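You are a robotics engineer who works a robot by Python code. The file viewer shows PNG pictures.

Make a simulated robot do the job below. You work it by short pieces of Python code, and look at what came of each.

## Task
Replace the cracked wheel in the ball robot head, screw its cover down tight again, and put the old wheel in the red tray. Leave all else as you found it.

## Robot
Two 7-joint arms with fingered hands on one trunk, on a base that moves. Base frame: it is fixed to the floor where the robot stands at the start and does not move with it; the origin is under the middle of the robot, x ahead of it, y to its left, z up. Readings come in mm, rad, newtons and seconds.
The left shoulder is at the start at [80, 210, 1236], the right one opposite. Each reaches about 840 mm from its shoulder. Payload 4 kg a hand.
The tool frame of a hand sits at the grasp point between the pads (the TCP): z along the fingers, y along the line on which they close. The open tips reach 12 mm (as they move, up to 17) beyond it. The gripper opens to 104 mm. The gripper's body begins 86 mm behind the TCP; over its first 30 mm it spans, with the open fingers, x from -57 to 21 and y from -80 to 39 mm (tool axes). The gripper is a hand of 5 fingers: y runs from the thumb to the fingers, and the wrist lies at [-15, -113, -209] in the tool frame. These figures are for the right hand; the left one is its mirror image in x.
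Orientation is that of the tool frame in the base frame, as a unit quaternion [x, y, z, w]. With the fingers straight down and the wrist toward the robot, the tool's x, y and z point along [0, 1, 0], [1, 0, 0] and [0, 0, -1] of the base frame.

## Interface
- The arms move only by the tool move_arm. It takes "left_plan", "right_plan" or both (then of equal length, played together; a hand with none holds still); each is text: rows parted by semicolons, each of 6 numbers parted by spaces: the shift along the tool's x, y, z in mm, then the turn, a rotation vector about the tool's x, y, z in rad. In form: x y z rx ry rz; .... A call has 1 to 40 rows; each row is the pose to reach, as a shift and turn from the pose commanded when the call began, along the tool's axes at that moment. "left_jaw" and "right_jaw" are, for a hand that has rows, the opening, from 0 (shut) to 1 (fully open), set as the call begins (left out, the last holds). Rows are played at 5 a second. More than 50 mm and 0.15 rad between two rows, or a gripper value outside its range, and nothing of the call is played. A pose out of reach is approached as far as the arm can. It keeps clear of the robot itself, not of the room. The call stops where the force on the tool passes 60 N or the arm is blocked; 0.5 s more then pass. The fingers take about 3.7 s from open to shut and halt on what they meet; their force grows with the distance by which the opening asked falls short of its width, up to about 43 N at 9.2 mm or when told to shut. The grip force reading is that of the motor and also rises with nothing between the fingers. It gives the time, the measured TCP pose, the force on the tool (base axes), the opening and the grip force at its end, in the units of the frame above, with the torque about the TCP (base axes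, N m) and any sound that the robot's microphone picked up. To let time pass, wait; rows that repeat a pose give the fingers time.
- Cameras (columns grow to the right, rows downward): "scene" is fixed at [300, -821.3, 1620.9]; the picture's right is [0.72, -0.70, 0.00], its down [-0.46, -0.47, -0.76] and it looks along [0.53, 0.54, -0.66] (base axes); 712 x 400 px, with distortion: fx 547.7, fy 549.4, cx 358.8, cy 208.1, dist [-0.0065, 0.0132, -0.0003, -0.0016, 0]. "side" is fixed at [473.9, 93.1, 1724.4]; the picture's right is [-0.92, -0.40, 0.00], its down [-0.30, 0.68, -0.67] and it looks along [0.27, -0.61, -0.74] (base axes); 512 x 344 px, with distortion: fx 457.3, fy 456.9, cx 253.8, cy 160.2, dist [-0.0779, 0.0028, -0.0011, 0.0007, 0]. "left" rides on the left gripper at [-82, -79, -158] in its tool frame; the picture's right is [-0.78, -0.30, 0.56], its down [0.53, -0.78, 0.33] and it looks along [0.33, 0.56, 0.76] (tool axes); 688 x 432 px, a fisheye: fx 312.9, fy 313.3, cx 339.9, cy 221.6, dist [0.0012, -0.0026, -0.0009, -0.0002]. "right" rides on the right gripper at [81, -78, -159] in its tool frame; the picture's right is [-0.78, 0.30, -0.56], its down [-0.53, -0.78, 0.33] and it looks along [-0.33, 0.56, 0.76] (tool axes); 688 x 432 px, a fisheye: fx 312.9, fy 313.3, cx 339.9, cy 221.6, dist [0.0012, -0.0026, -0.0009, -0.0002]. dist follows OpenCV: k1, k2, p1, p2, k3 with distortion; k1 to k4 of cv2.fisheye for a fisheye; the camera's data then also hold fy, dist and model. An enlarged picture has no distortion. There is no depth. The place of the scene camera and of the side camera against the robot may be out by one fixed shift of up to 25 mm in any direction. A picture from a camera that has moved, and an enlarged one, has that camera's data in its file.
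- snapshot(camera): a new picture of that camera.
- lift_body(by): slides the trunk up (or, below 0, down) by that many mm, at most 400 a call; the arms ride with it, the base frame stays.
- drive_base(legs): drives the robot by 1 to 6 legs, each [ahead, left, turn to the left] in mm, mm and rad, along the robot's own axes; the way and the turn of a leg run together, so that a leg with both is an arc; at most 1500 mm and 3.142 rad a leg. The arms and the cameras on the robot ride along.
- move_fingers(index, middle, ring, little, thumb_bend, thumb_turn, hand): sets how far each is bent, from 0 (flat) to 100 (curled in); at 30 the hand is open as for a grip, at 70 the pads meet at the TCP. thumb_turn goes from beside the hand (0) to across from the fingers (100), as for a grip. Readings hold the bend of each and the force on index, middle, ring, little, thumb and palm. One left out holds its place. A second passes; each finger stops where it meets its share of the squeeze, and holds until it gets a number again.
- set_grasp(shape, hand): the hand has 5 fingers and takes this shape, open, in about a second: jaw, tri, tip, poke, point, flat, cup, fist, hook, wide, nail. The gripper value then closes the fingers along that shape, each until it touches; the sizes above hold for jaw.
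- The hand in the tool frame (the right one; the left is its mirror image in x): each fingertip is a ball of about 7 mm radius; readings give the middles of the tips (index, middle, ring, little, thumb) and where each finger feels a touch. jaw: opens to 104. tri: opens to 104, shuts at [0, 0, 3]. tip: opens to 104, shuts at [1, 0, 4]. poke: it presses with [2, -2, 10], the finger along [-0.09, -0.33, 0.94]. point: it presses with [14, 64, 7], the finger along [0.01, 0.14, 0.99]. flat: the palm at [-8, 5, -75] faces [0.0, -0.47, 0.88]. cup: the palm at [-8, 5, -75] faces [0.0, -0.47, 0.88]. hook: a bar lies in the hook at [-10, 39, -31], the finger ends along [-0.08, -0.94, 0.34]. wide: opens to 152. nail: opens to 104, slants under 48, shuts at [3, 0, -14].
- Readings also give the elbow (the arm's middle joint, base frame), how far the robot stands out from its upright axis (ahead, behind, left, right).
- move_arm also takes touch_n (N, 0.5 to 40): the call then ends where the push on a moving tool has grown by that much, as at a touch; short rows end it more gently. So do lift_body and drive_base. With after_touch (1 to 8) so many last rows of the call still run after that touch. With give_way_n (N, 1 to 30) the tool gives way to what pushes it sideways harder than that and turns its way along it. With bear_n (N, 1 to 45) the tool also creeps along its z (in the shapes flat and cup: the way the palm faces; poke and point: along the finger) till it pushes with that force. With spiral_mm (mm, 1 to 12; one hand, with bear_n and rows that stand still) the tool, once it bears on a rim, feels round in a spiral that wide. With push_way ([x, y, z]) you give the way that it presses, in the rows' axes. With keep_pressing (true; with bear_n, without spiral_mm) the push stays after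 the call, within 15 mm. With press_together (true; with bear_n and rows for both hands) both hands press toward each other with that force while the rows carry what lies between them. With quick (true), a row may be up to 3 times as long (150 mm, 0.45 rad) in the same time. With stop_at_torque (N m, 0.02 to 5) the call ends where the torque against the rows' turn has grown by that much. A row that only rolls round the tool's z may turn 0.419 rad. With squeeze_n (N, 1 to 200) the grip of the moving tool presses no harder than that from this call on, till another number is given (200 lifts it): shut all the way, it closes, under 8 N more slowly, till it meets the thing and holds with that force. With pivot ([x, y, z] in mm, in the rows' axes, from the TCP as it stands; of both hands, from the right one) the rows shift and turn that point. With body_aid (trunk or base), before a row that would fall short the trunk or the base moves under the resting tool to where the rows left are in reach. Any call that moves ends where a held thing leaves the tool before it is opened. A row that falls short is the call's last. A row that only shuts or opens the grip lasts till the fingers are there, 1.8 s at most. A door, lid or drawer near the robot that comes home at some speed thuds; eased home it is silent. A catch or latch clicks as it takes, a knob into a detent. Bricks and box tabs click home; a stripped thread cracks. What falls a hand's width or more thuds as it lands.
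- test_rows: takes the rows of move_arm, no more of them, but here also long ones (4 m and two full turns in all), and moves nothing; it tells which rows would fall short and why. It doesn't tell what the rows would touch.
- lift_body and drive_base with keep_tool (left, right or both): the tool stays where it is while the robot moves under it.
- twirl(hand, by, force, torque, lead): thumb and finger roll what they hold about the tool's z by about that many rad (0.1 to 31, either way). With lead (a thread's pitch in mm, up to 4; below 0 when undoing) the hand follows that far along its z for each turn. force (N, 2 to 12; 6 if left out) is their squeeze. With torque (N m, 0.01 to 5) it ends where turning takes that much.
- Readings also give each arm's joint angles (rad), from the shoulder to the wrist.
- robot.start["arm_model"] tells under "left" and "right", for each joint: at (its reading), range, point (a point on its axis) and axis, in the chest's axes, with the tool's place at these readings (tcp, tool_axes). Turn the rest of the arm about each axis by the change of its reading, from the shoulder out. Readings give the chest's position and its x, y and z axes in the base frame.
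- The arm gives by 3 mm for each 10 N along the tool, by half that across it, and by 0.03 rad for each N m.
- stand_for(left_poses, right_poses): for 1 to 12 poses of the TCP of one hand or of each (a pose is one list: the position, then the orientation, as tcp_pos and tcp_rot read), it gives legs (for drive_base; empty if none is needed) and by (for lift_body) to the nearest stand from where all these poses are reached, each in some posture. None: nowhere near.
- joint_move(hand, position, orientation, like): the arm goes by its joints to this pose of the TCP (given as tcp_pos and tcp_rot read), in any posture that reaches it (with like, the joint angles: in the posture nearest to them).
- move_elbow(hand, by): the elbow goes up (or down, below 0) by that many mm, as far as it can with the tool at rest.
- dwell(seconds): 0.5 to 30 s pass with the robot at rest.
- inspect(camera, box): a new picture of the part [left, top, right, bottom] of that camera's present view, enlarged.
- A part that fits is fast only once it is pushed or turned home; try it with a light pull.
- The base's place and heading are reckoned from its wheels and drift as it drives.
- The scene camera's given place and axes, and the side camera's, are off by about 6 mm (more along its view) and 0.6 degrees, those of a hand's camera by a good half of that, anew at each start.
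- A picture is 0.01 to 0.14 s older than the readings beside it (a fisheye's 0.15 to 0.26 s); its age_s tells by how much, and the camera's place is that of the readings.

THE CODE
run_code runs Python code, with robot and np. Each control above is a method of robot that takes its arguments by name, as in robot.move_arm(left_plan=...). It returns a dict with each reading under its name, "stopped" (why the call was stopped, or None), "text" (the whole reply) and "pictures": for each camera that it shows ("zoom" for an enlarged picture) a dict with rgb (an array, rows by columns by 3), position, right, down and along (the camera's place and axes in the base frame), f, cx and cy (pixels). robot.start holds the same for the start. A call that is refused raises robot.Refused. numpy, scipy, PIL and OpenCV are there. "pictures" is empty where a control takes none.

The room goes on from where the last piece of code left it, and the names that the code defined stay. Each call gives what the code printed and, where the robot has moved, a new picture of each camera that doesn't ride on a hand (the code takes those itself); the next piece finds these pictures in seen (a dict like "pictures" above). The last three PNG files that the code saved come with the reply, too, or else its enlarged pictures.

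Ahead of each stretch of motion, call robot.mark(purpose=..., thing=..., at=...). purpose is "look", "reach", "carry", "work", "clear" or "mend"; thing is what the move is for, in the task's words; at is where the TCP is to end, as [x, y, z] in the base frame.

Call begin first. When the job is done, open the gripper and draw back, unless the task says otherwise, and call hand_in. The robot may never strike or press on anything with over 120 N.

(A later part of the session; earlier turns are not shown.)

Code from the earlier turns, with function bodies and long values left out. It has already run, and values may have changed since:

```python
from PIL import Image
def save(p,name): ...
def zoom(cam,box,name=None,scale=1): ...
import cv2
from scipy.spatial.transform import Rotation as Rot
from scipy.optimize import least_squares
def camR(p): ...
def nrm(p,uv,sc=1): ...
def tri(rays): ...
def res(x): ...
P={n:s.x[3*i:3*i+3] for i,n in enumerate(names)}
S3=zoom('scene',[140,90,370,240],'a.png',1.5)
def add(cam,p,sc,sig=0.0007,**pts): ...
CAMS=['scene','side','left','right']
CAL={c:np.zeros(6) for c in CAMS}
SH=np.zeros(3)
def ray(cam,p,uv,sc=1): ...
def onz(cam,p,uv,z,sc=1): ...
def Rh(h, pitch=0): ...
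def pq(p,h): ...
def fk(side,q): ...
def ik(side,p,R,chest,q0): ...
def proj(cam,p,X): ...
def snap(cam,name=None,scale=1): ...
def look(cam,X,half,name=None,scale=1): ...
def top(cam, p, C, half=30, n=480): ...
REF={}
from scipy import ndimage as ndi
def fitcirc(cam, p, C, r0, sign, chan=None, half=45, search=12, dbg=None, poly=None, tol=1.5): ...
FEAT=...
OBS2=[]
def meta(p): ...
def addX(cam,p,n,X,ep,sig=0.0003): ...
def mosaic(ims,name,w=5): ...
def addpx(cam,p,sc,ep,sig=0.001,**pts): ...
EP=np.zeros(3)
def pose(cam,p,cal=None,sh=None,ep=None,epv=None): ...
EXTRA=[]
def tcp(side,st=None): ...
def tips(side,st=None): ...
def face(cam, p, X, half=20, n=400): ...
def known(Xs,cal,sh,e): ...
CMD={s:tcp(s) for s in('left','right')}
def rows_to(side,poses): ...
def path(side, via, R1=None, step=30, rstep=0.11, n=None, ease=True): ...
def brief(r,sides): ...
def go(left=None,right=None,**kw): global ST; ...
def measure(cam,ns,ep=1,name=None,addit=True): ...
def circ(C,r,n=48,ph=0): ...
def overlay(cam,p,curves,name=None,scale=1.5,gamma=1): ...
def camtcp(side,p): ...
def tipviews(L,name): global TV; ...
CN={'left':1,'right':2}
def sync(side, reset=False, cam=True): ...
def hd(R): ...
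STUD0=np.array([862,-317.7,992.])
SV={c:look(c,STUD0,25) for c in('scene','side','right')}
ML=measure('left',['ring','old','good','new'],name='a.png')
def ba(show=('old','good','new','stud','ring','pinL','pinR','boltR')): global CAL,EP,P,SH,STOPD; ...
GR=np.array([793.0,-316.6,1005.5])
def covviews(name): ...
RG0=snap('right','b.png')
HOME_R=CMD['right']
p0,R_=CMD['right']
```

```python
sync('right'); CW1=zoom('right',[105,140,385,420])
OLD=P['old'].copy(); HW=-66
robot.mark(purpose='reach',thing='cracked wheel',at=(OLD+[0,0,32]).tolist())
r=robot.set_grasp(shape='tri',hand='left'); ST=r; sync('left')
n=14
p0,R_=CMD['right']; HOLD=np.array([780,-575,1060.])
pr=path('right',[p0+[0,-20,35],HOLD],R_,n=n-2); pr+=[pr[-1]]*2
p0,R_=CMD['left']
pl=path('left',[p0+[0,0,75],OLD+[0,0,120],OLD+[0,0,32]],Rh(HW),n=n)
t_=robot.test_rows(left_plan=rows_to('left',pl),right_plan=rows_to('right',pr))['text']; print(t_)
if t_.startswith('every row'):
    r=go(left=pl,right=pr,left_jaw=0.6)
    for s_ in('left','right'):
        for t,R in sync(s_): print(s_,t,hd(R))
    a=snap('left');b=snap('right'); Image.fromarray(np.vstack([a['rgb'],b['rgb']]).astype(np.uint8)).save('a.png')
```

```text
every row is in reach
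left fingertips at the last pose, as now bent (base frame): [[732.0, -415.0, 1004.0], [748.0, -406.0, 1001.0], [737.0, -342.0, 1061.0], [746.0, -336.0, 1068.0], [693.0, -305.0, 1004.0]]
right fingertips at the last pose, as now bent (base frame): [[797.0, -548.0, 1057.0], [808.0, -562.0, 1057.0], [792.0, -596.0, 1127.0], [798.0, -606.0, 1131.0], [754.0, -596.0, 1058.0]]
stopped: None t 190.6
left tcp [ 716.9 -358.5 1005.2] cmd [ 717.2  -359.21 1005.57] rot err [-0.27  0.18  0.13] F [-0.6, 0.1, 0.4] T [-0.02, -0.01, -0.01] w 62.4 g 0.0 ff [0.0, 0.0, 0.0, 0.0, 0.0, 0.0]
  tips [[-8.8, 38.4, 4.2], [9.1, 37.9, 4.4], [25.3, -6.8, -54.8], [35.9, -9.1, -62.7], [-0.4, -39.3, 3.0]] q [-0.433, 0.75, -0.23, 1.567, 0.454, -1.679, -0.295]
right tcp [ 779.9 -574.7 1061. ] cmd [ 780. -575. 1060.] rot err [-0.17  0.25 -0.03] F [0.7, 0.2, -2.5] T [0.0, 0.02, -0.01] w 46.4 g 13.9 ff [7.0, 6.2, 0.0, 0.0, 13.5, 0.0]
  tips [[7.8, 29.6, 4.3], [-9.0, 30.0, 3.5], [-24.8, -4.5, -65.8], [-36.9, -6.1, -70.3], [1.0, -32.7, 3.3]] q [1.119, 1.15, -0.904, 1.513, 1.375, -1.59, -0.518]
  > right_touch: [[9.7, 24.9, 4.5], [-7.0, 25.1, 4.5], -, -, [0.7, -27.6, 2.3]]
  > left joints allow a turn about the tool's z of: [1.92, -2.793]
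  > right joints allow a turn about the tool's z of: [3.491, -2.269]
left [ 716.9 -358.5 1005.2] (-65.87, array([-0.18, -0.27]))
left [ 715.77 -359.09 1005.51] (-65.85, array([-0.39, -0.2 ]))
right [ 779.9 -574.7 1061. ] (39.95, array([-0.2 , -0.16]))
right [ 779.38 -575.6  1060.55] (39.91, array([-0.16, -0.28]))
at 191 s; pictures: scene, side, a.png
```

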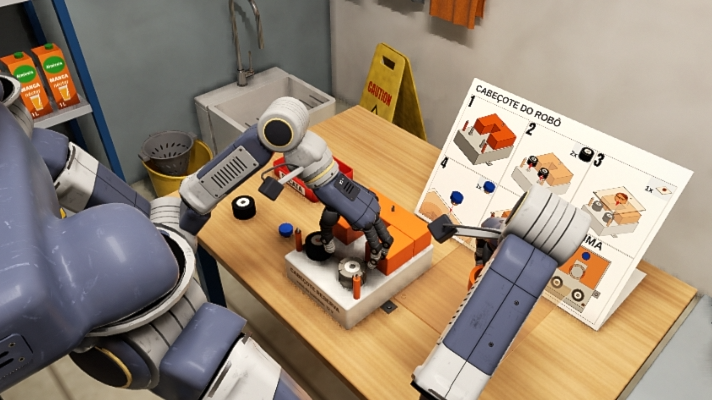

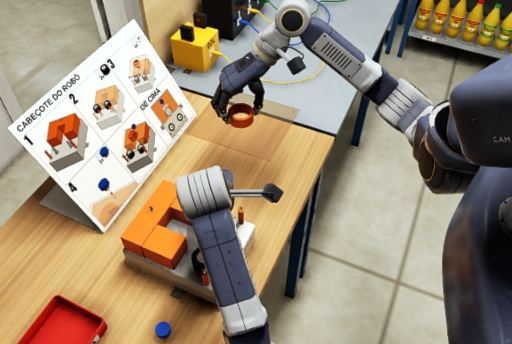

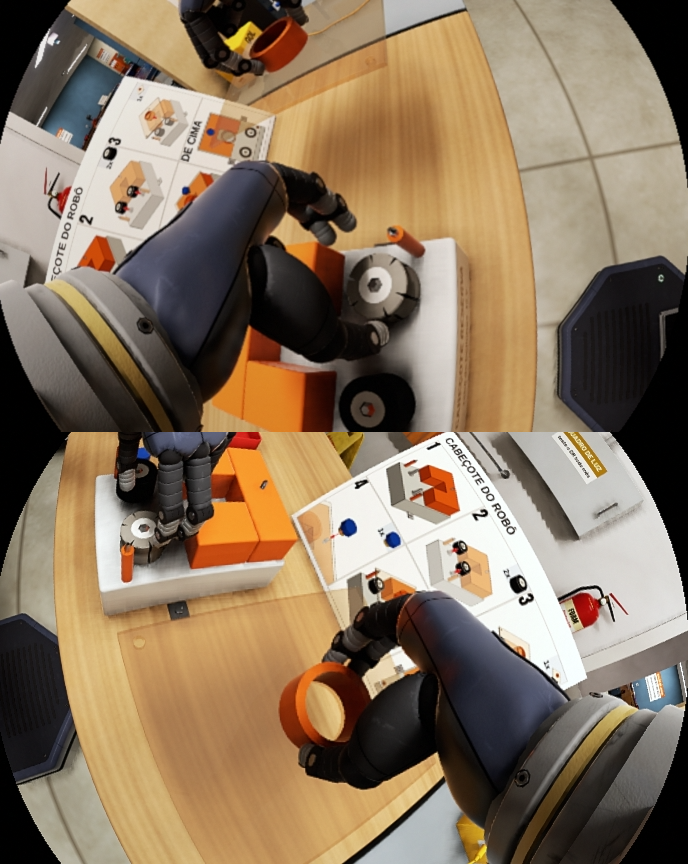

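```python
def hexang(cam,p,C,half=15):
    n=480; k=n/(2*half); g=ndi.gaussian_filter(top(cam,p,C,half,n).astype(np.float32).mean(2),1.5)
    th=np.linspace(0,2*np.pi,360,endpoint=False); rr=np.arange(8.5,3.5,-.02)
    G=ndi.map_coordinates(g,[(n-1)/2-np.cos(th)[:,None]*rr*k,(n-1)/2-np.sin(th)[:,None]*rr*k],order=1)
    ref=np.median(G[:,:40],axis=1)[:,None]; r=rr[(G<0.85*ref).argmax(1)]
    def f(x): return r-x[2]*np.cos(th)-x[3]*np.sin(th)-x[1]/np.cos((th-x[0])%(np.pi/3)-np.pi/6)
    s=min((least_squares(f,[a,5.2,0,0],loss='cauchy',f_scale=.08) for a in np.radians([0,15,30,45])),key=lambda s:s.cost)
    return round(float((np.degrees(s.x[0])+15)%60-15),2),round(2*s.x[1],2)
MO={c:measure(c,['old']+(['good'] if c=='left' else []),addit=(c=='left')) for c in('left','scene','right')}
for c in MO: print(c,hexang(c,MO[c]['old'][1],MO[c]['old'][0]))
print('new',hexang('left',ML['new'][1],fitcirc('left',ML['new'][1],P['new'],**FEAT['new'])[0]),hexang('scene',REF['scene','new'],P['new']))
GW=OLD+[0,0,-7.5]
robot.mark(purpose='reach',thing='cracked wheel',at=GW.tolist())
r=go(left=path('left',[GW+[0,0,25],GW],Rh(HW),step=5),touch_n=4)
if not r['stopped']:
    for t,R in sync('left'): print(t,hd(R))
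look('left',OLD,65,'a.png'); look('scene',OLD,60,'b.png',1.3); look('right',OLD,60,'c.png');
```

```text
left old [-0.27 -0.43  0.  ] 12.98 120
left good [-0.24 -0.29  0.  ] 12.98 120
scene old [0.12 0.05 0.  ] 12.96 120
right old [ 0.61 -0.14  0.  ] 12.97 107
left (-1.14, np.float64(10.68))
scene (-1.3, np.float64(10.64))
right (-1.21, np.float64(10.64))
new (29.83, np.float64(10.63)) (30.11, np.float64(10.66))
stopped: None t 192.7
left tcp [ 715.4 -359.1  967.6] cmd [ 717.2  -359.21  966.07] rot err [-0.21  0.42  0.13] F [0.1, -0.5, 0.9] T [-0.04, 0.0, -0.01] w 62.4 g 0.1 ff [0.1, 0.0, 0.1, 0.0, 0.0, 0.0]
  tips [[-8.8, 38.4, 4.2], [9.1, 37.9, 4.4], [25.3, -6.8, -54.8], [35.9, -9.1, -62.7], [-0.4, -39.3, 3.0]] q [-0.424, 0.661, -0.244, 1.55, 0.435, -1.581, -0.335]
  > right_touch: [[8.8, 25.7, 4.3], [-6.7, 25.9, 3.7], -, -, [2.2, -27.8, 3.7]]
  > left joints allow a turn about the tool's z of: [1.92, -2.967]
[ 715.4 -359.1  967.6] (-65.87, array([-0.42, -0.21]))
[ 715.3  -358.45  966.74] (-65.9, array([-0.37, -0.18]))
at 193 s; pictures: scene, side, a.png, b.png, c.png
```

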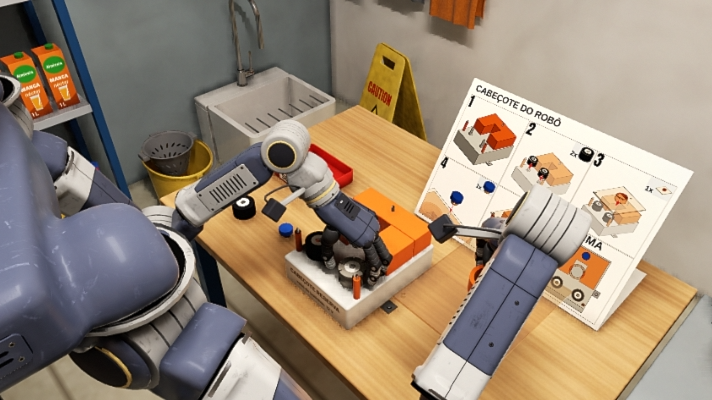

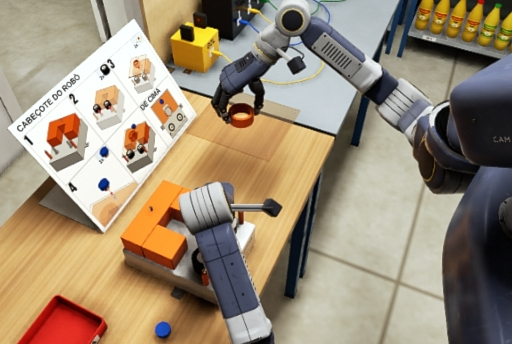

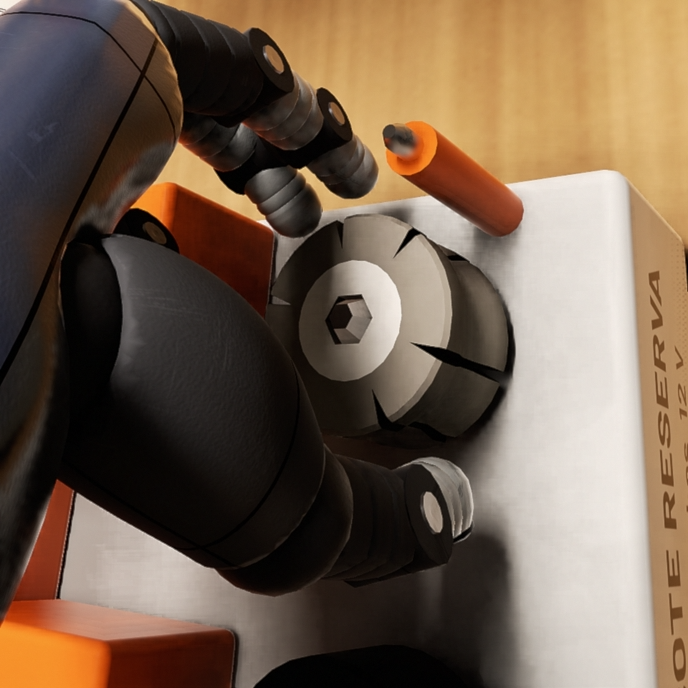

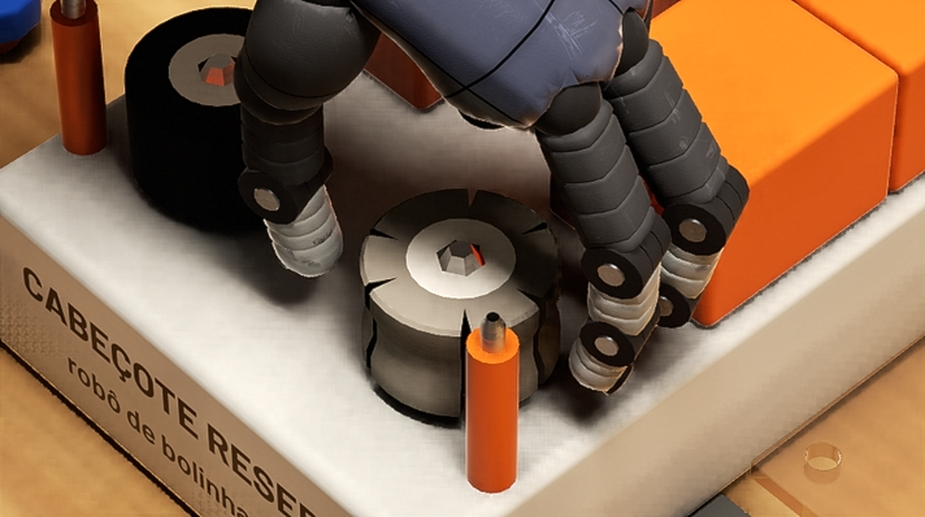

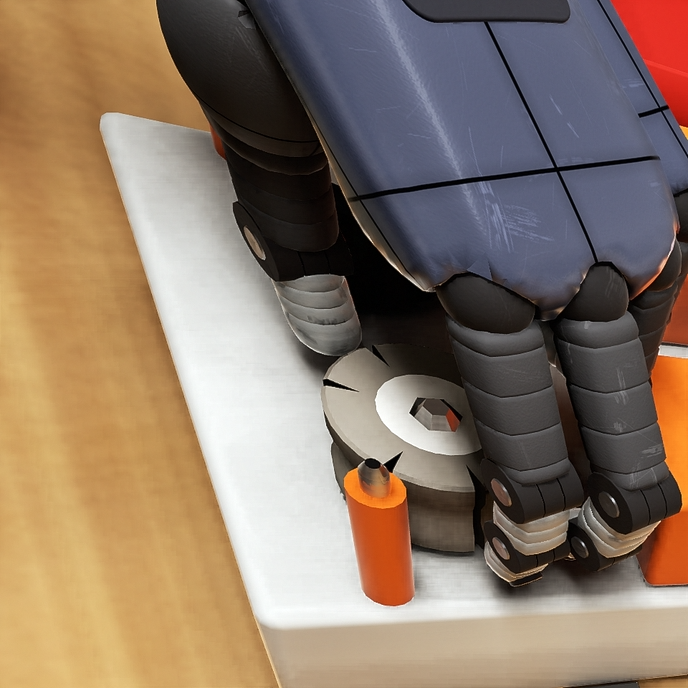

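```python
CMD['left']=(np.array([716.0,-358.8,966.6]),Rot.from_rotvec(np.radians([-.18,.33,.1])).as_matrix()@Rh(HW)); CN['left']=5
robot.mark(purpose='reach',thing='cracked wheel',at=GW.tolist())
r=go(left=[(GW+[0.3,-0.6,0],Rh(HW))]*3,left_jaw=0,squeeze_n=18)
print(camtcp('left',snap('left')))
OG=measure('left',['old'],addit=False); OGcmd=CMD['left']
if np.linalg.norm(r['left_force'])<8 and min(r['left_finger forces'][:2])>3:
    robot.mark(purpose='work',thing='cracked wheel',at=(GW+[0,0,62]).tolist())
    p0,R_=CMD['left']
    r=go(left=[(p0+[0,0,d],R_) for d in (3,6,10,15,21,28,36,45,54,62)])
    for t,R in sync('left'): print(t,hd(R))
look('left',OLD+[0,0,20],75,'a.png'); look('scene',OLD+[0,0,20],70,'b.png',1.3);
```

```text
stopped: None t 193.7
left tcp [ 718.7 -359.8  965.8] cmd [ 717.5  -359.81  966.07] rot err [-0.26 -0.41 -0.46] F [-0.2, 0.0, 0.9] T [0.0, 0.01, 0.04] w 43.2 g 0.1 ff [0.4, 0.7, 0.1, 0.1, 0.6, 0.0]
  tips [[-9.2, 26.8, 3.7], [8.9, 25.7, 3.6], [25.3, -6.8, -54.8], [35.9, -9.1, -62.7], [-0.4, -32.2, 3.6]] q [-0.424, 0.663, -0.248, 1.545, 0.433, -1.573, -0.347]
  > left_mean force: [0.12, 0.05, -0.13]
  > left_touch: [[-7.0, 20.6, 3.5], [5.8, 19.9, 3.8], -, -, [-1.0, -24.5, 2.3]]
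  > right_mean force: [-0.01, 0.15, -2.26]
  > right_touch: [[8.9, 24.9, 4.2], [-6.5, 26.0, 3.9], -, -, [1.2, -27.8, 2.6]]
  > left joints allow a turn about the tool's z of: [1.92, -2.967]
[ 717.25 -359.61  965.85]
left old [-0.02  0.82  0.  ] 12.99 120
at 194 s; pictures: scene, side, a.png, b.png
```

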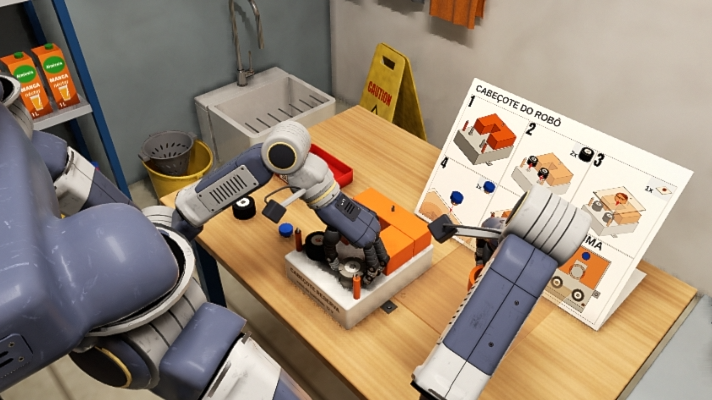

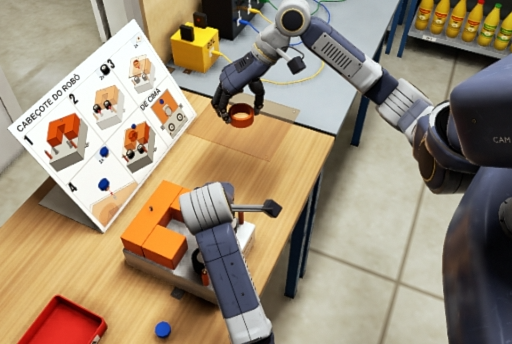

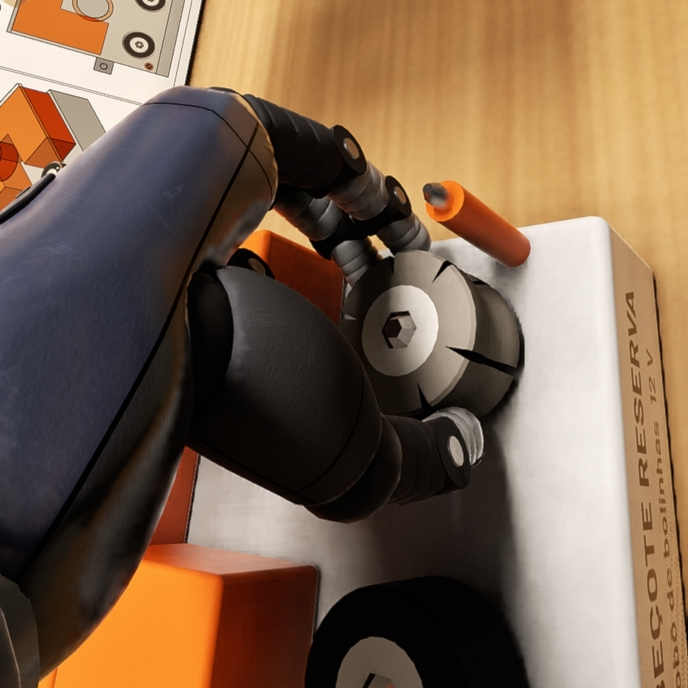

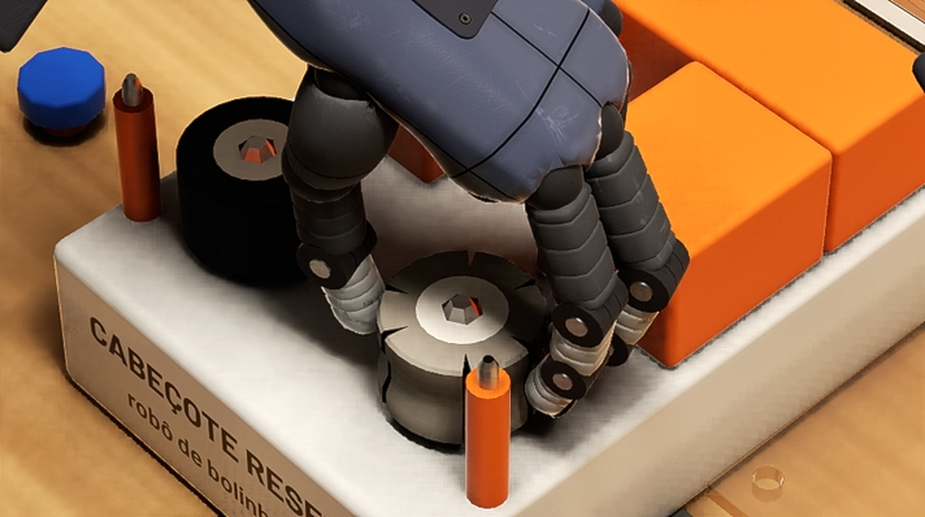

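```python
robot.mark(purpose='work',thing='cracked wheel',at=(GW+[0,0,62]).tolist())
p0,R_=CMD['left']; p0=p0+[-0.2,0.6,0]
r=go(left=[(p0+[0,0,d],R_) for d in (0,0.5,3,6,10,15,21,28,36,45,54,62)],left_jaw=0,squeeze_n=18)
if np.linalg.norm(r['left_force'])<4:
    for t,R in sync('left'): print(t,hd(R))
look('left',OLD+[0,0,20],75,'a.png'); look('scene',OLD+[0,0,20],70,'b.png',1.3);
```

```text
stopped: None t 196.6
left tcp [ 718.  -359.3 1028.4] cmd [ 717.3  -359.21 1028.07] rot err [-0.26 -0.41 -0.46] F [0.5, -0.2, -1.0] T [0.04, 0.03, 0.01] w 36.0 g 17.5 ff [9.7, 8.5, 0.1, 0.0, 17.9, 0.0]
  tips [[-9.6, 24.3, 3.9], [9.5, 24.5, 3.6], [25.0, -4.2, -65.9], [37.3, -4.5, -70.2], [-0.5, -29.7, 2.8]] q [-0.435, 0.805, -0.229, 1.569, 0.464, -1.726, -0.284]
  > left_touch: [[-7.2, 20.0, 3.9], [7.3, 19.7, 4.3], -, -, [0.8, -25.3, 3.2]]
  > right_touch: [[9.2, 24.7, 3.7], [-7.6, 26.1, 4.1], -, -, [0.1, -27.5, 2.8]]
  > left joints allow a turn about the tool's z of: [1.745, -2.793]
[ 718.  -359.3 1028.4] (-66.46, array([ 0.41, -0.27]))
[ 716.43 -358.58 1028.41] (-66.25, array([0.24, 0.04]))
at 197 s; pictures: scene, side, a.png, b.png
```

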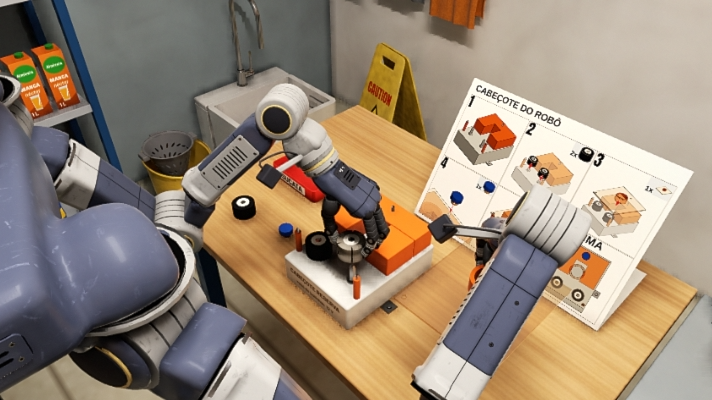

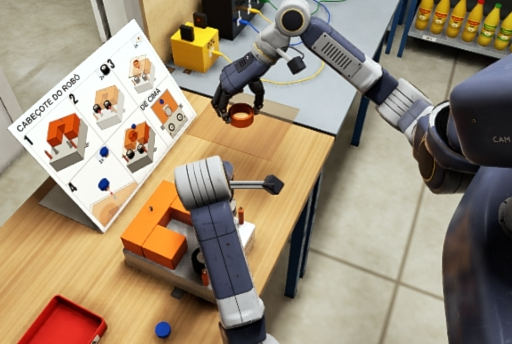

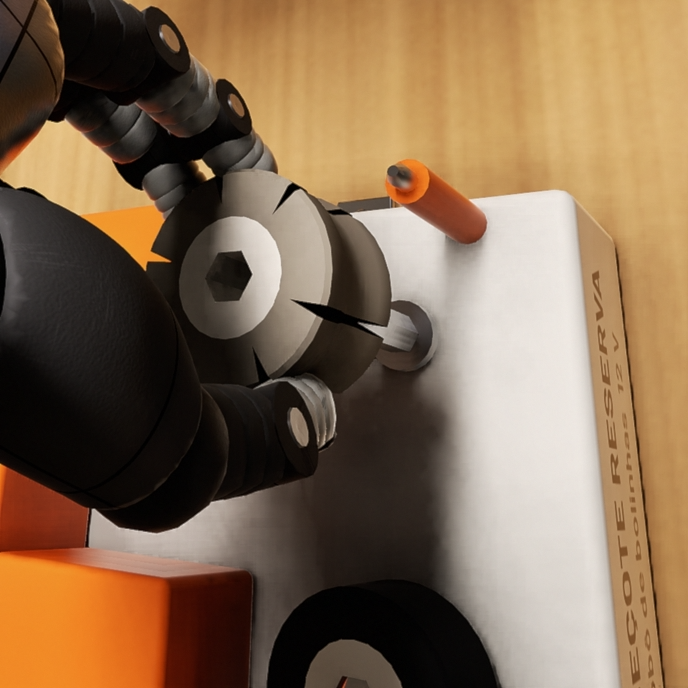

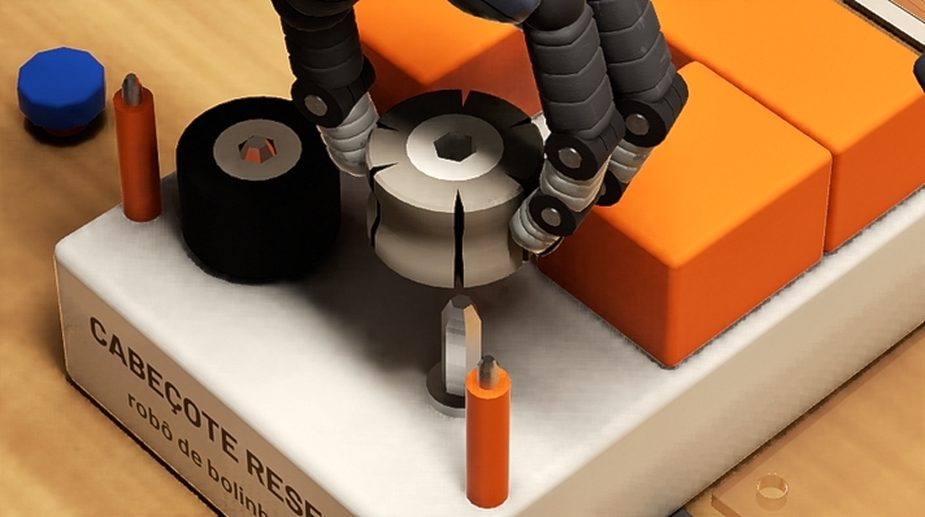

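```python
OH=look('left',CMD['left'][0],45)
TC=np.array([onz('scene',S3,uv,914,1.5) for uv in [(606,288),(758,211),(925,317),(767,405)]]); print(TC)
TR=np.r_[TC.mean(0)[:2],905]
robot.mark(purpose='carry',thing='old wheel',at=TR.tolist())
p0,R_=CMD['left']
pl=path('left',[p0+[10,40,35],TR+[-10,-20,210],TR+[0,0,16]],Rh(-50),step=30)
print([(p.round()) for p,R in pl])
t_=robot.test_rows(left_plan=rows_to('left',pl))['text']; print(t_)
if t_.startswith('every row'):
    r=go(left=pl); sync('left')
    if not r['stopped']:
        p0,R_=CMD['left']
        r=go(left=[(p0-[0,0,2.5*i],R_) for i in range(1,10)],touch_n=2.5)
    snap('left','a.png'); look('scene',TR,110,'b.png',1.3);
```

```text
[[ 851.88   39.87  914.  ]
 [ 965.49   39.48  914.  ]
 [ 963.3  -106.52  914.  ]
 [ 847.97 -104.67  914.  ]]
[array([ 722., -346., 1037.]), array([ 731., -328., 1044.]), array([ 743., -306., 1051.]), array([ 757., -282., 1056.]), array([ 772., -255., 1060.]), array([ 789., -227., 1062.]), array([ 807., -197., 1061.]), array([ 825., -167., 1058.]), array([ 843., -138., 1050.]), array([ 860., -110., 1039.]), array([ 876.,  -85., 1023.]), array([ 888.,  -65., 1003.]), array([897., -50., 981.]), array([903., -41., 958.]), array([906., -35., 937.]), array([907., -33., 921.])]
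every row is in reach
left fingertips at the last pose, as now bent (base frame): [[917.0, -57.0, 918.0], [931.0, -46.0, 918.0], [925.0, -14.0, 988.0], [933.0, -6.0, 992.0], [889.0, -10.0, 919.0]]
stopped: None t 200.9
left tcp [909.  -34.4 922.1] cmd [907.16 -32.96 921.  ] rot err [ 0.16 -0.43 -0.27] F [-0.9, 0.0, -0.1] T [0.02, -0.03, 0.01] w 36.0 g 18.1 ff [9.7, 8.5, 0.0, 0.0, 18.0, 0.1]
  tips [[-9.6, 24.3, 3.9], [9.5, 24.5, 3.6], [25.0, -4.2, -65.9], [37.3, -4.5, -70.2], [-0.5, -29.7, 2.8]] q [0.188, 0.862, -0.017, 1.009, 0.562, -1.51, -0.977]
  > left_touch: [[-8.1, 19.2, 3.8], [6.3, 19.9, 3.5], -, -, [0.3, -26.4, 3.9]]
  > right_touch: [[8.8, 24.7, 3.4], [-7.5, 25.5, 4.4], -, -, [1.1, -27.4, 3.0]]
  > left joints allow a turn about the tool's z of: [0.698, -2.793]
planned [907.51 -33.22 898.84]
stopped: stopped in row 9 (left hand): the force on the tool changed by as much as was asked; the commanded pose now lies on the row's line, as far along as the tool got t 203.2
left tcp [908.8 -32.1 906.1] cmd [908.8 -32.1 906.1] rot err [0. 0. 0.] F [0.2, -0.4, -0.1] T [-0.02, 0.06, -0.01] w 36.5 g 18.2 ff [9.2, 9.9, 0.0, 0.1, 18.2, 0.1]
  tips [[-9.6, 24.3, 3.9], [8.3, 23.6, 3.7], [25.0, -4.2, -65.9], [37.3, -4.5, -70.2], [-0.5, -29.7, 2.8]] q [0.188, 0.845, -0.017, 0.983, 0.562, -1.473, -1.002]
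  > left_touch: [[-7.9, 20.2, 3.8], [7.2, 19.4, 4.0], -, -, [-0.1, -26.5, 3.2]]
  > right_touch: [[9.0, 24.8, 4.1], [-7.1, 26.4, 3.5], -, -, [0.5, -28.1, 3.1]]
  > left joints allow a turn about the tool's z of: [0.698, -2.793]
  > stopped in row 9 (left hand): the force on the tool changed by as much as was asked; the commanded pose now lies on the row's line, as far along as the tool got
at 203 s; pictures: scene, side, a.png, b.png
```

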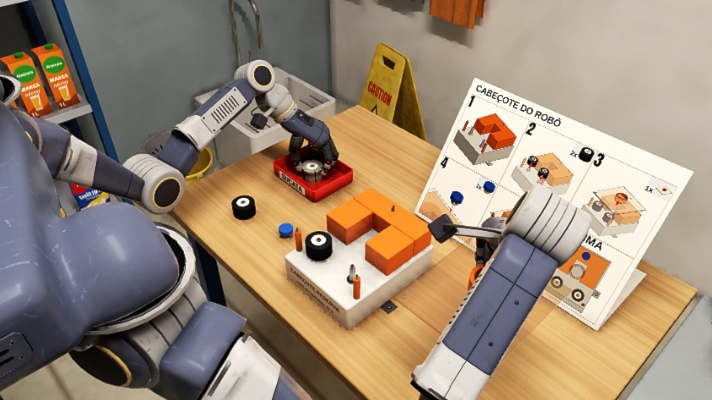

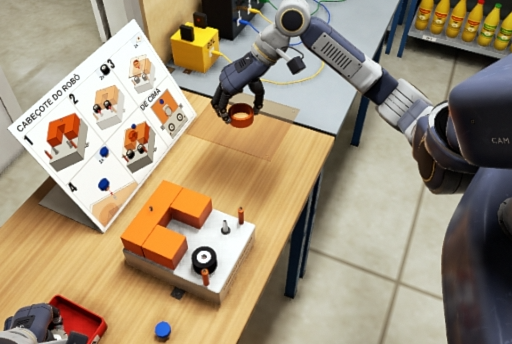

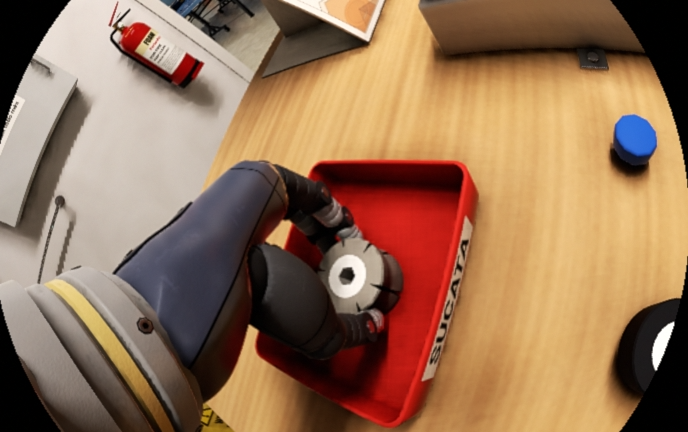

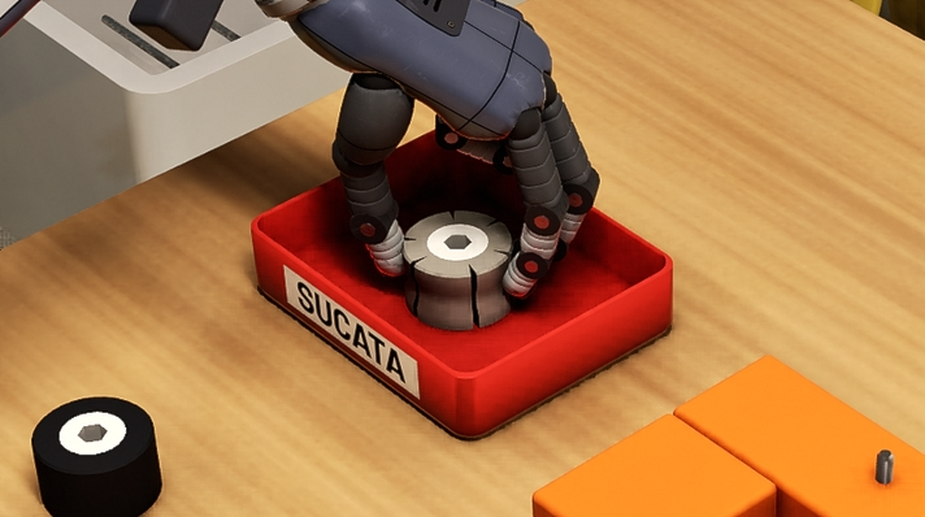

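```python
SHV={c:look(c,OLD-[0,0,10],35) for c in('scene','side','right')}
mosaic([face(c,SHV[c],OLD-[0,0,15],25,400)[0] for c in SHV]+[top(c,SHV[c],OLD,10,400) for c in SHV],'a.png',3)
CN['left']=1; sync('left')
NEW=P['new'].copy(); HN=HW+31.2
off=Rh(HN)[:,1]*1.5
robot.mark(purpose='reach',thing='new wheel',at=(NEW+off+[0,0,32]).tolist())
p0,R_=CMD['left']
pl=[(p0,R_)]*3+[(p0+[0,0,10],R_),(p0+[0,0,26],R_)]
sv=CMD['left']; CMD['left']=pl[-1]; pl+=path('left',[p0+[0,0,90],NEW+off+[0,0,100],NEW+off+[0,0,32]],Rh(HN),step=26); CMD['left']=sv
t_=robot.test_rows(left_plan=rows_to('left',pl))['text']; print(t_)
if t_.startswith('every row'):
    r=go(left=pl,left_jaw=0.62)
    for t,R in sync('left'): print(t,hd(R))
    MN=measure('left',['new']); print(hexang('left',MN['new'][1],MN['new'][0])); snap('left','b.png')
```

```text
every row is in reach
left fingertips at the last pose, as now bent (base frame): [[739.0, -47.0, 937.0], [748.0, -33.0, 937.0], [735.0, -3.0, 1007.0], [741.0, 8.0, 1011.0], [700.0, -9.0, 938.0]]
stopped: None t 207.3
left tcp [723.9 -27.  942. ] cmd [724.33 -25.1  941.71] rot err [-0.2  -0.11  0.34] F [0.1, 0.0, -0.8] T [0.02, 0.03, -0.02] w 65.1 g 0.0 ff [0.0, 0.0, 0.0, 0.1, 0.0, 0.0]
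  tips [[-7.8, 38.7, 4.5], [7.9, 38.7, 3.8], [25.1, -7.2, -54.7], [36.9, -7.4, -62.5], [0.2, -39.9, 3.1]] q [0.236, 0.311, 0.028, 1.955, 0.478, -1.78, -0.639]
  > right_touch: [[9.2, 25.6, 4.1], [-7.3, 25.7, 4.0], -, -, [0.8, -27.1, 2.2]]
  > left joints allow a turn about the tool's z of: [3.142, -4.189]
[723.9 -27.  942. ] (-34.46, array([ 0.11, -0.2 ]))
[724.04 -25.6  940.29] (-34.42, array([-0.1 , -0.05]))
left new [0.   1.34 0.  ] 12.84 120
(30.43, np.float64(10.53))
at 207 s; pictures: scene, side, a.png, b.png
```

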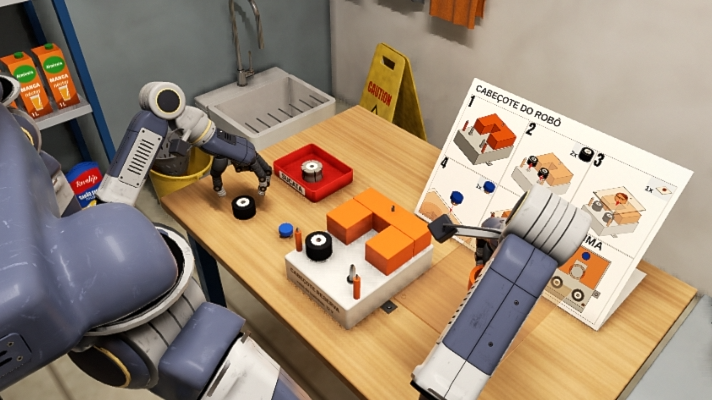

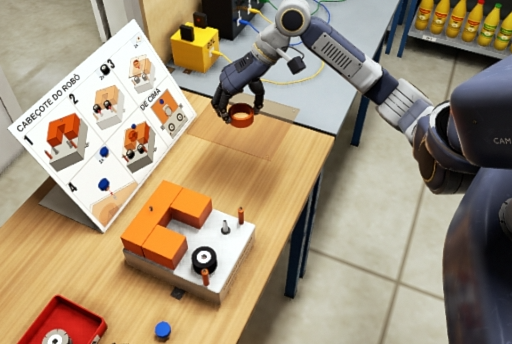

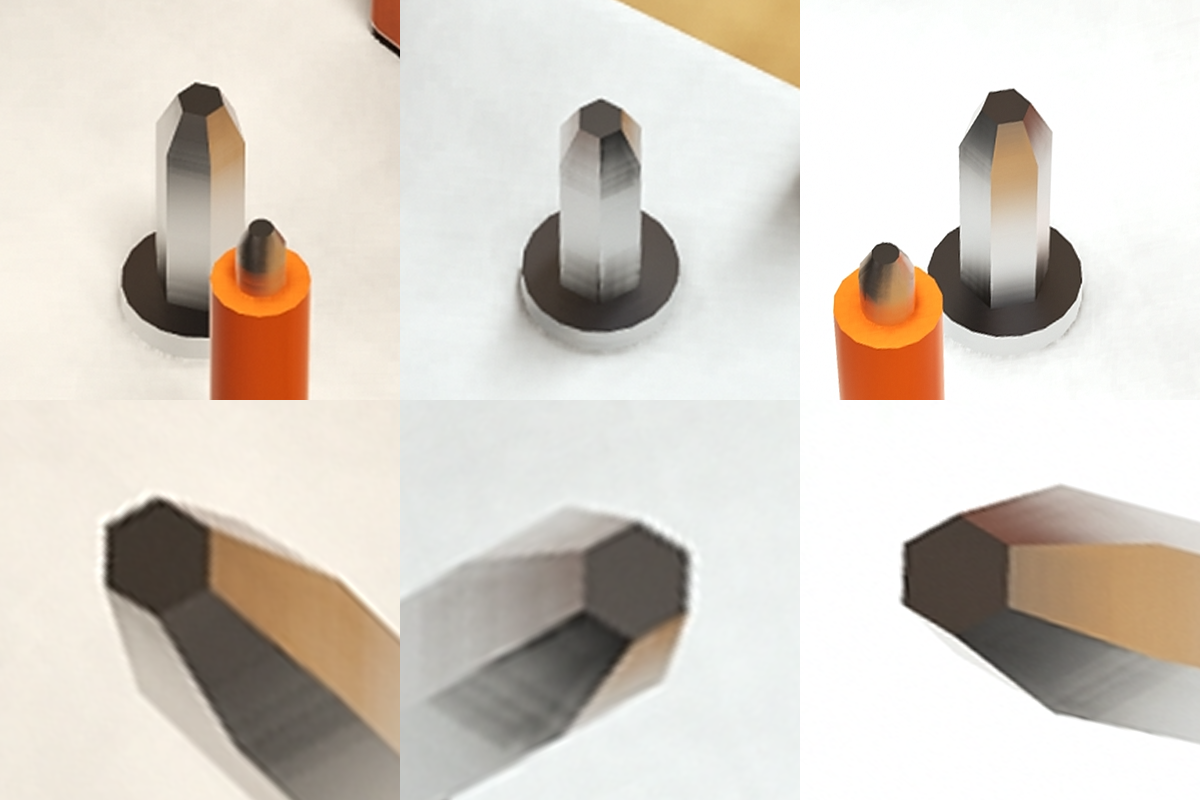

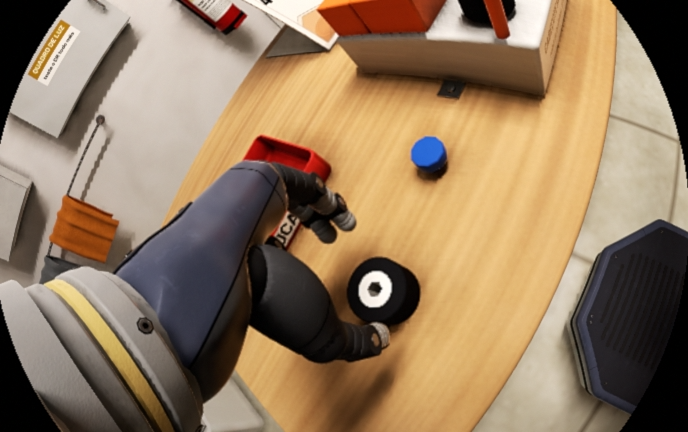

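```python
GN=np.array([723.1,-23.5,910-7.5])+off
robot.mark(purpose='reach',thing='new wheel',at=GN.tolist())
r=go(left=path('left',[GN+[0,0,25],GN],Rh(HN),step=5),touch_n=4)
if not r['stopped']:
    sync('left')
    r=go(left=[CMD['left']]*5,left_jaw=0,squeeze_n=18); sync('left')
    MN2=measure('left',['new'],addit=False); print(hexang('left',MN2['new'][1],MN2['new'][0]))
    look('left',NEW,60,'a.png'); look('scene',NEW,60,'b.png');
```

```text
stopped: None t 209.4
left tcp [724.8 -26.2 902.7] cmd [724.33 -24.36 902.5 ] rot err [-0.1  -0.05  0.34] F [0.1, -0.2, 0.3] T [0.03, 0.0, -0.02] w 65.1 g 0.1 ff [0.0, 0.0, 0.0, 0.0, 0.1, 0.1]
  tips [[-7.8, 38.7, 4.5], [7.9, 38.7, 3.8], [25.1, -7.2, -54.7], [36.9, -7.4, -62.5], [0.2, -39.9, 3.1]] q [0.237, 0.22, 0.028, 1.899, 0.473, -1.653, -0.709]
  > right_touch: [[8.3, 24.8, 4.2], [-7.0, 26.1, 3.5], -, -, [0.9, -28.2, 2.3]]
  > left joints allow a turn about the tool's z of: [3.142, -1.92]
stopped: None t 212.0
left tcp [724.6 -26.2 902.7] cmd [724.26 -24.7  902.47] rot err [-0.09 -0.06  0.23] F [-0.8, 0.1, 0.4] T [0.0, 0.0, 0.0] w 37.3 g 18.3 ff [8.8, 9.2, 0.1, 0.0, 18.0, 0.0]
  tips [[-7.9, 25.5, 4.3], [9.8, 25.0, 4.4], [25.2, -6.6, -65.5], [36.7, -6.4, -70.0], [-1.6, -29.0, 2.6]] q [0.237, 0.22, 0.028, 1.901, 0.473, -1.653, -0.709]
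  > left_mean force: [-0.1, -0.07, 0.07]
  > left_touch: [[-7.5, 21.0, 3.5], [8.0, 21.8, 4.0], -, -, [-1.0, -24.7, 3.2]]
  > right_mean force: [0.08, 0.11, -1.94]
  > right_touch: [[9.7, 24.9, 3.4], [-7.4, 26.4, 4.7], -, -, [0.9, -27.8, 2.3]]
  > left joints allow a turn about the tool's z of: [3.142, -1.92]
left new [0.78 0.39 0.  ] 13.03 120
(31.48, np.float64(10.66))
at 212 s; pictures: scene, side, a.png, b.png
```

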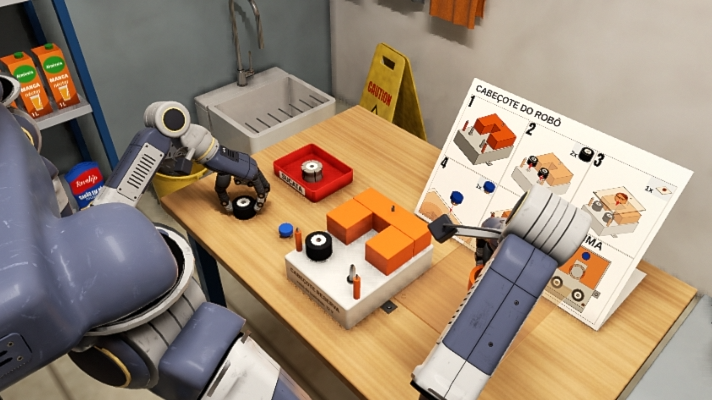

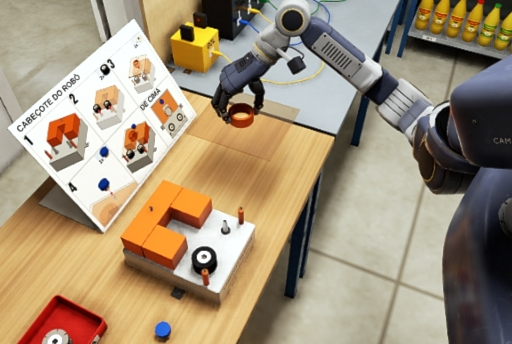

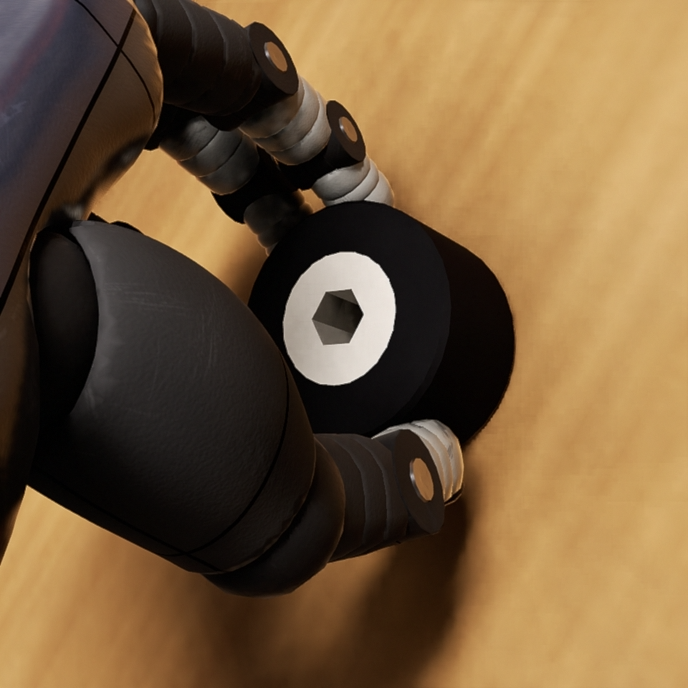

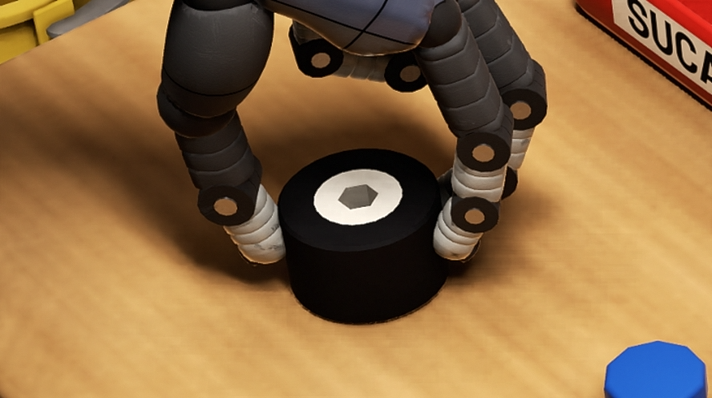

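```python
HW2=-67.1
AB=np.array([717.2,-359.2,1010])-Rh(HW2)@np.array([0.8,-2,0])
robot.mark(purpose='carry',thing='new wheel',at=AB.tolist())
p0,R_=CMD['left']
pl=path('left',[p0+[0,0,130],[720,-220,1060],AB+[0,0,70],AB],Rh(HW2),step=26)
print([(p.round()) for p,R in pl])
t_=robot.test_rows(left_plan=rows_to('left',pl))['text']; print(t_)
def wheelpose():
    C=CMD['left'][0]+CMD['left'][1]@np.array([0.8,-2,-7.5]); dbg=[]; rays=[]; D={}
    for c in('scene','left','right'):
        try:
            p=look(c,C,45); X,rad,cnt=fitcirc(c,p,C,dbg=dbg,search=6,**FEAT['new']); print(c,X,round(rad,2),cnt,hexang(c,p,X)); D[c]=p
            if cnt>80: t=pose(c,p)[1]; rays.append((t,X-t))
        except Exception as e: print(c,e)
    mosaic(dbg,'c.png',3)
    if len(rays)>1: print('hub',tri(rays))
    return D
if t_.startswith('every row'):
    r=go(left=pl)
    for t,R in sync('left'): print(t,hd(R))
    WD=wheelpose(); look('left',OLD+[0,0,20],65,'a.png'); look('scene',OLD+[0,0,20],60,'b.png',1.3);
```

```text
[array([724., -26., 917.]), array([724., -30., 935.]), array([724., -39., 955.]), array([724., -54., 975.]), array([723., -74., 993.]), array([ 723.,  -99., 1009.]), array([ 722., -126., 1022.]), array([ 721., -156., 1033.]), array([ 721., -186., 1041.]), array([ 720., -216., 1048.]), array([ 720., -246., 1052.]), array([ 719., -275., 1053.]), array([ 718., -303., 1052.]), array([ 718., -327., 1048.]), array([ 718., -347., 1039.]), array([ 717., -359., 1024.]), array([ 717., -361., 1010.])]
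every row is in reach
left fingertips at the last pose, as now bent (base frame): [[719.0, -388.0, 1007.0], [735.0, -380.0, 1007.0], [737.0, -346.0, 1076.0], [748.0, -341.0, 1081.0], [704.0, -335.0, 1008.0]]
stopped: None t 216.5
left tcp [ 715.7 -361.3 1011.2] cmd [ 717.24 -361.35 1010.  ] rot err [-0.27  0.18 -0.17] F [0.3, 0.0, -0.4] T [-0.01, 0.0, -0.01] w 36.3 g 17.9 ff [8.7, 9.6, 0.1, 0.0, 17.6, 0.1]
  tips [[-8.4, 25.4, 3.9], [9.4, 25.1, 5.5], [25.4, -4.2, -65.9], [36.7, -6.4, -70.0], [0.6, -30.4, 3.6]] q [-0.393, 0.775, -0.291, 1.557, 0.501, -1.674, -0.284]
  > left_touch: [[-7.3, 21.5, 4.1], [7.1, 21.1, 4.3], -, -, [-0.7, -24.3, 2.9]]
  > right_touch: [[8.6, 24.5, 4.0], [-6.7, 25.4, 3.8], -, -, [1.1, -27.8, 2.7]]
  > left joints allow a turn about the tool's z of: [1.745, -2.793]
[ 715.7 -361.3 1011.2] (-67.27, array([-0.18, -0.27]))
[ 715.77 -360.77 1010.1 ] (-67.24, array([-0.18, -0.2 ]))
scene [ 716.33 -360.42 1017.62] 12.94 65 (-1.51, np.float64(10.55))
left [ 716.27 -360.17 1017.62] 13.05 64 (-1.18, np.float64(10.69))
right [ 717.41 -361.34 1017.62] 12.93 63 (-0.39, np.float64(10.57))
at 217 s; pictures: scene, side, c.png, a.png, b.png
```

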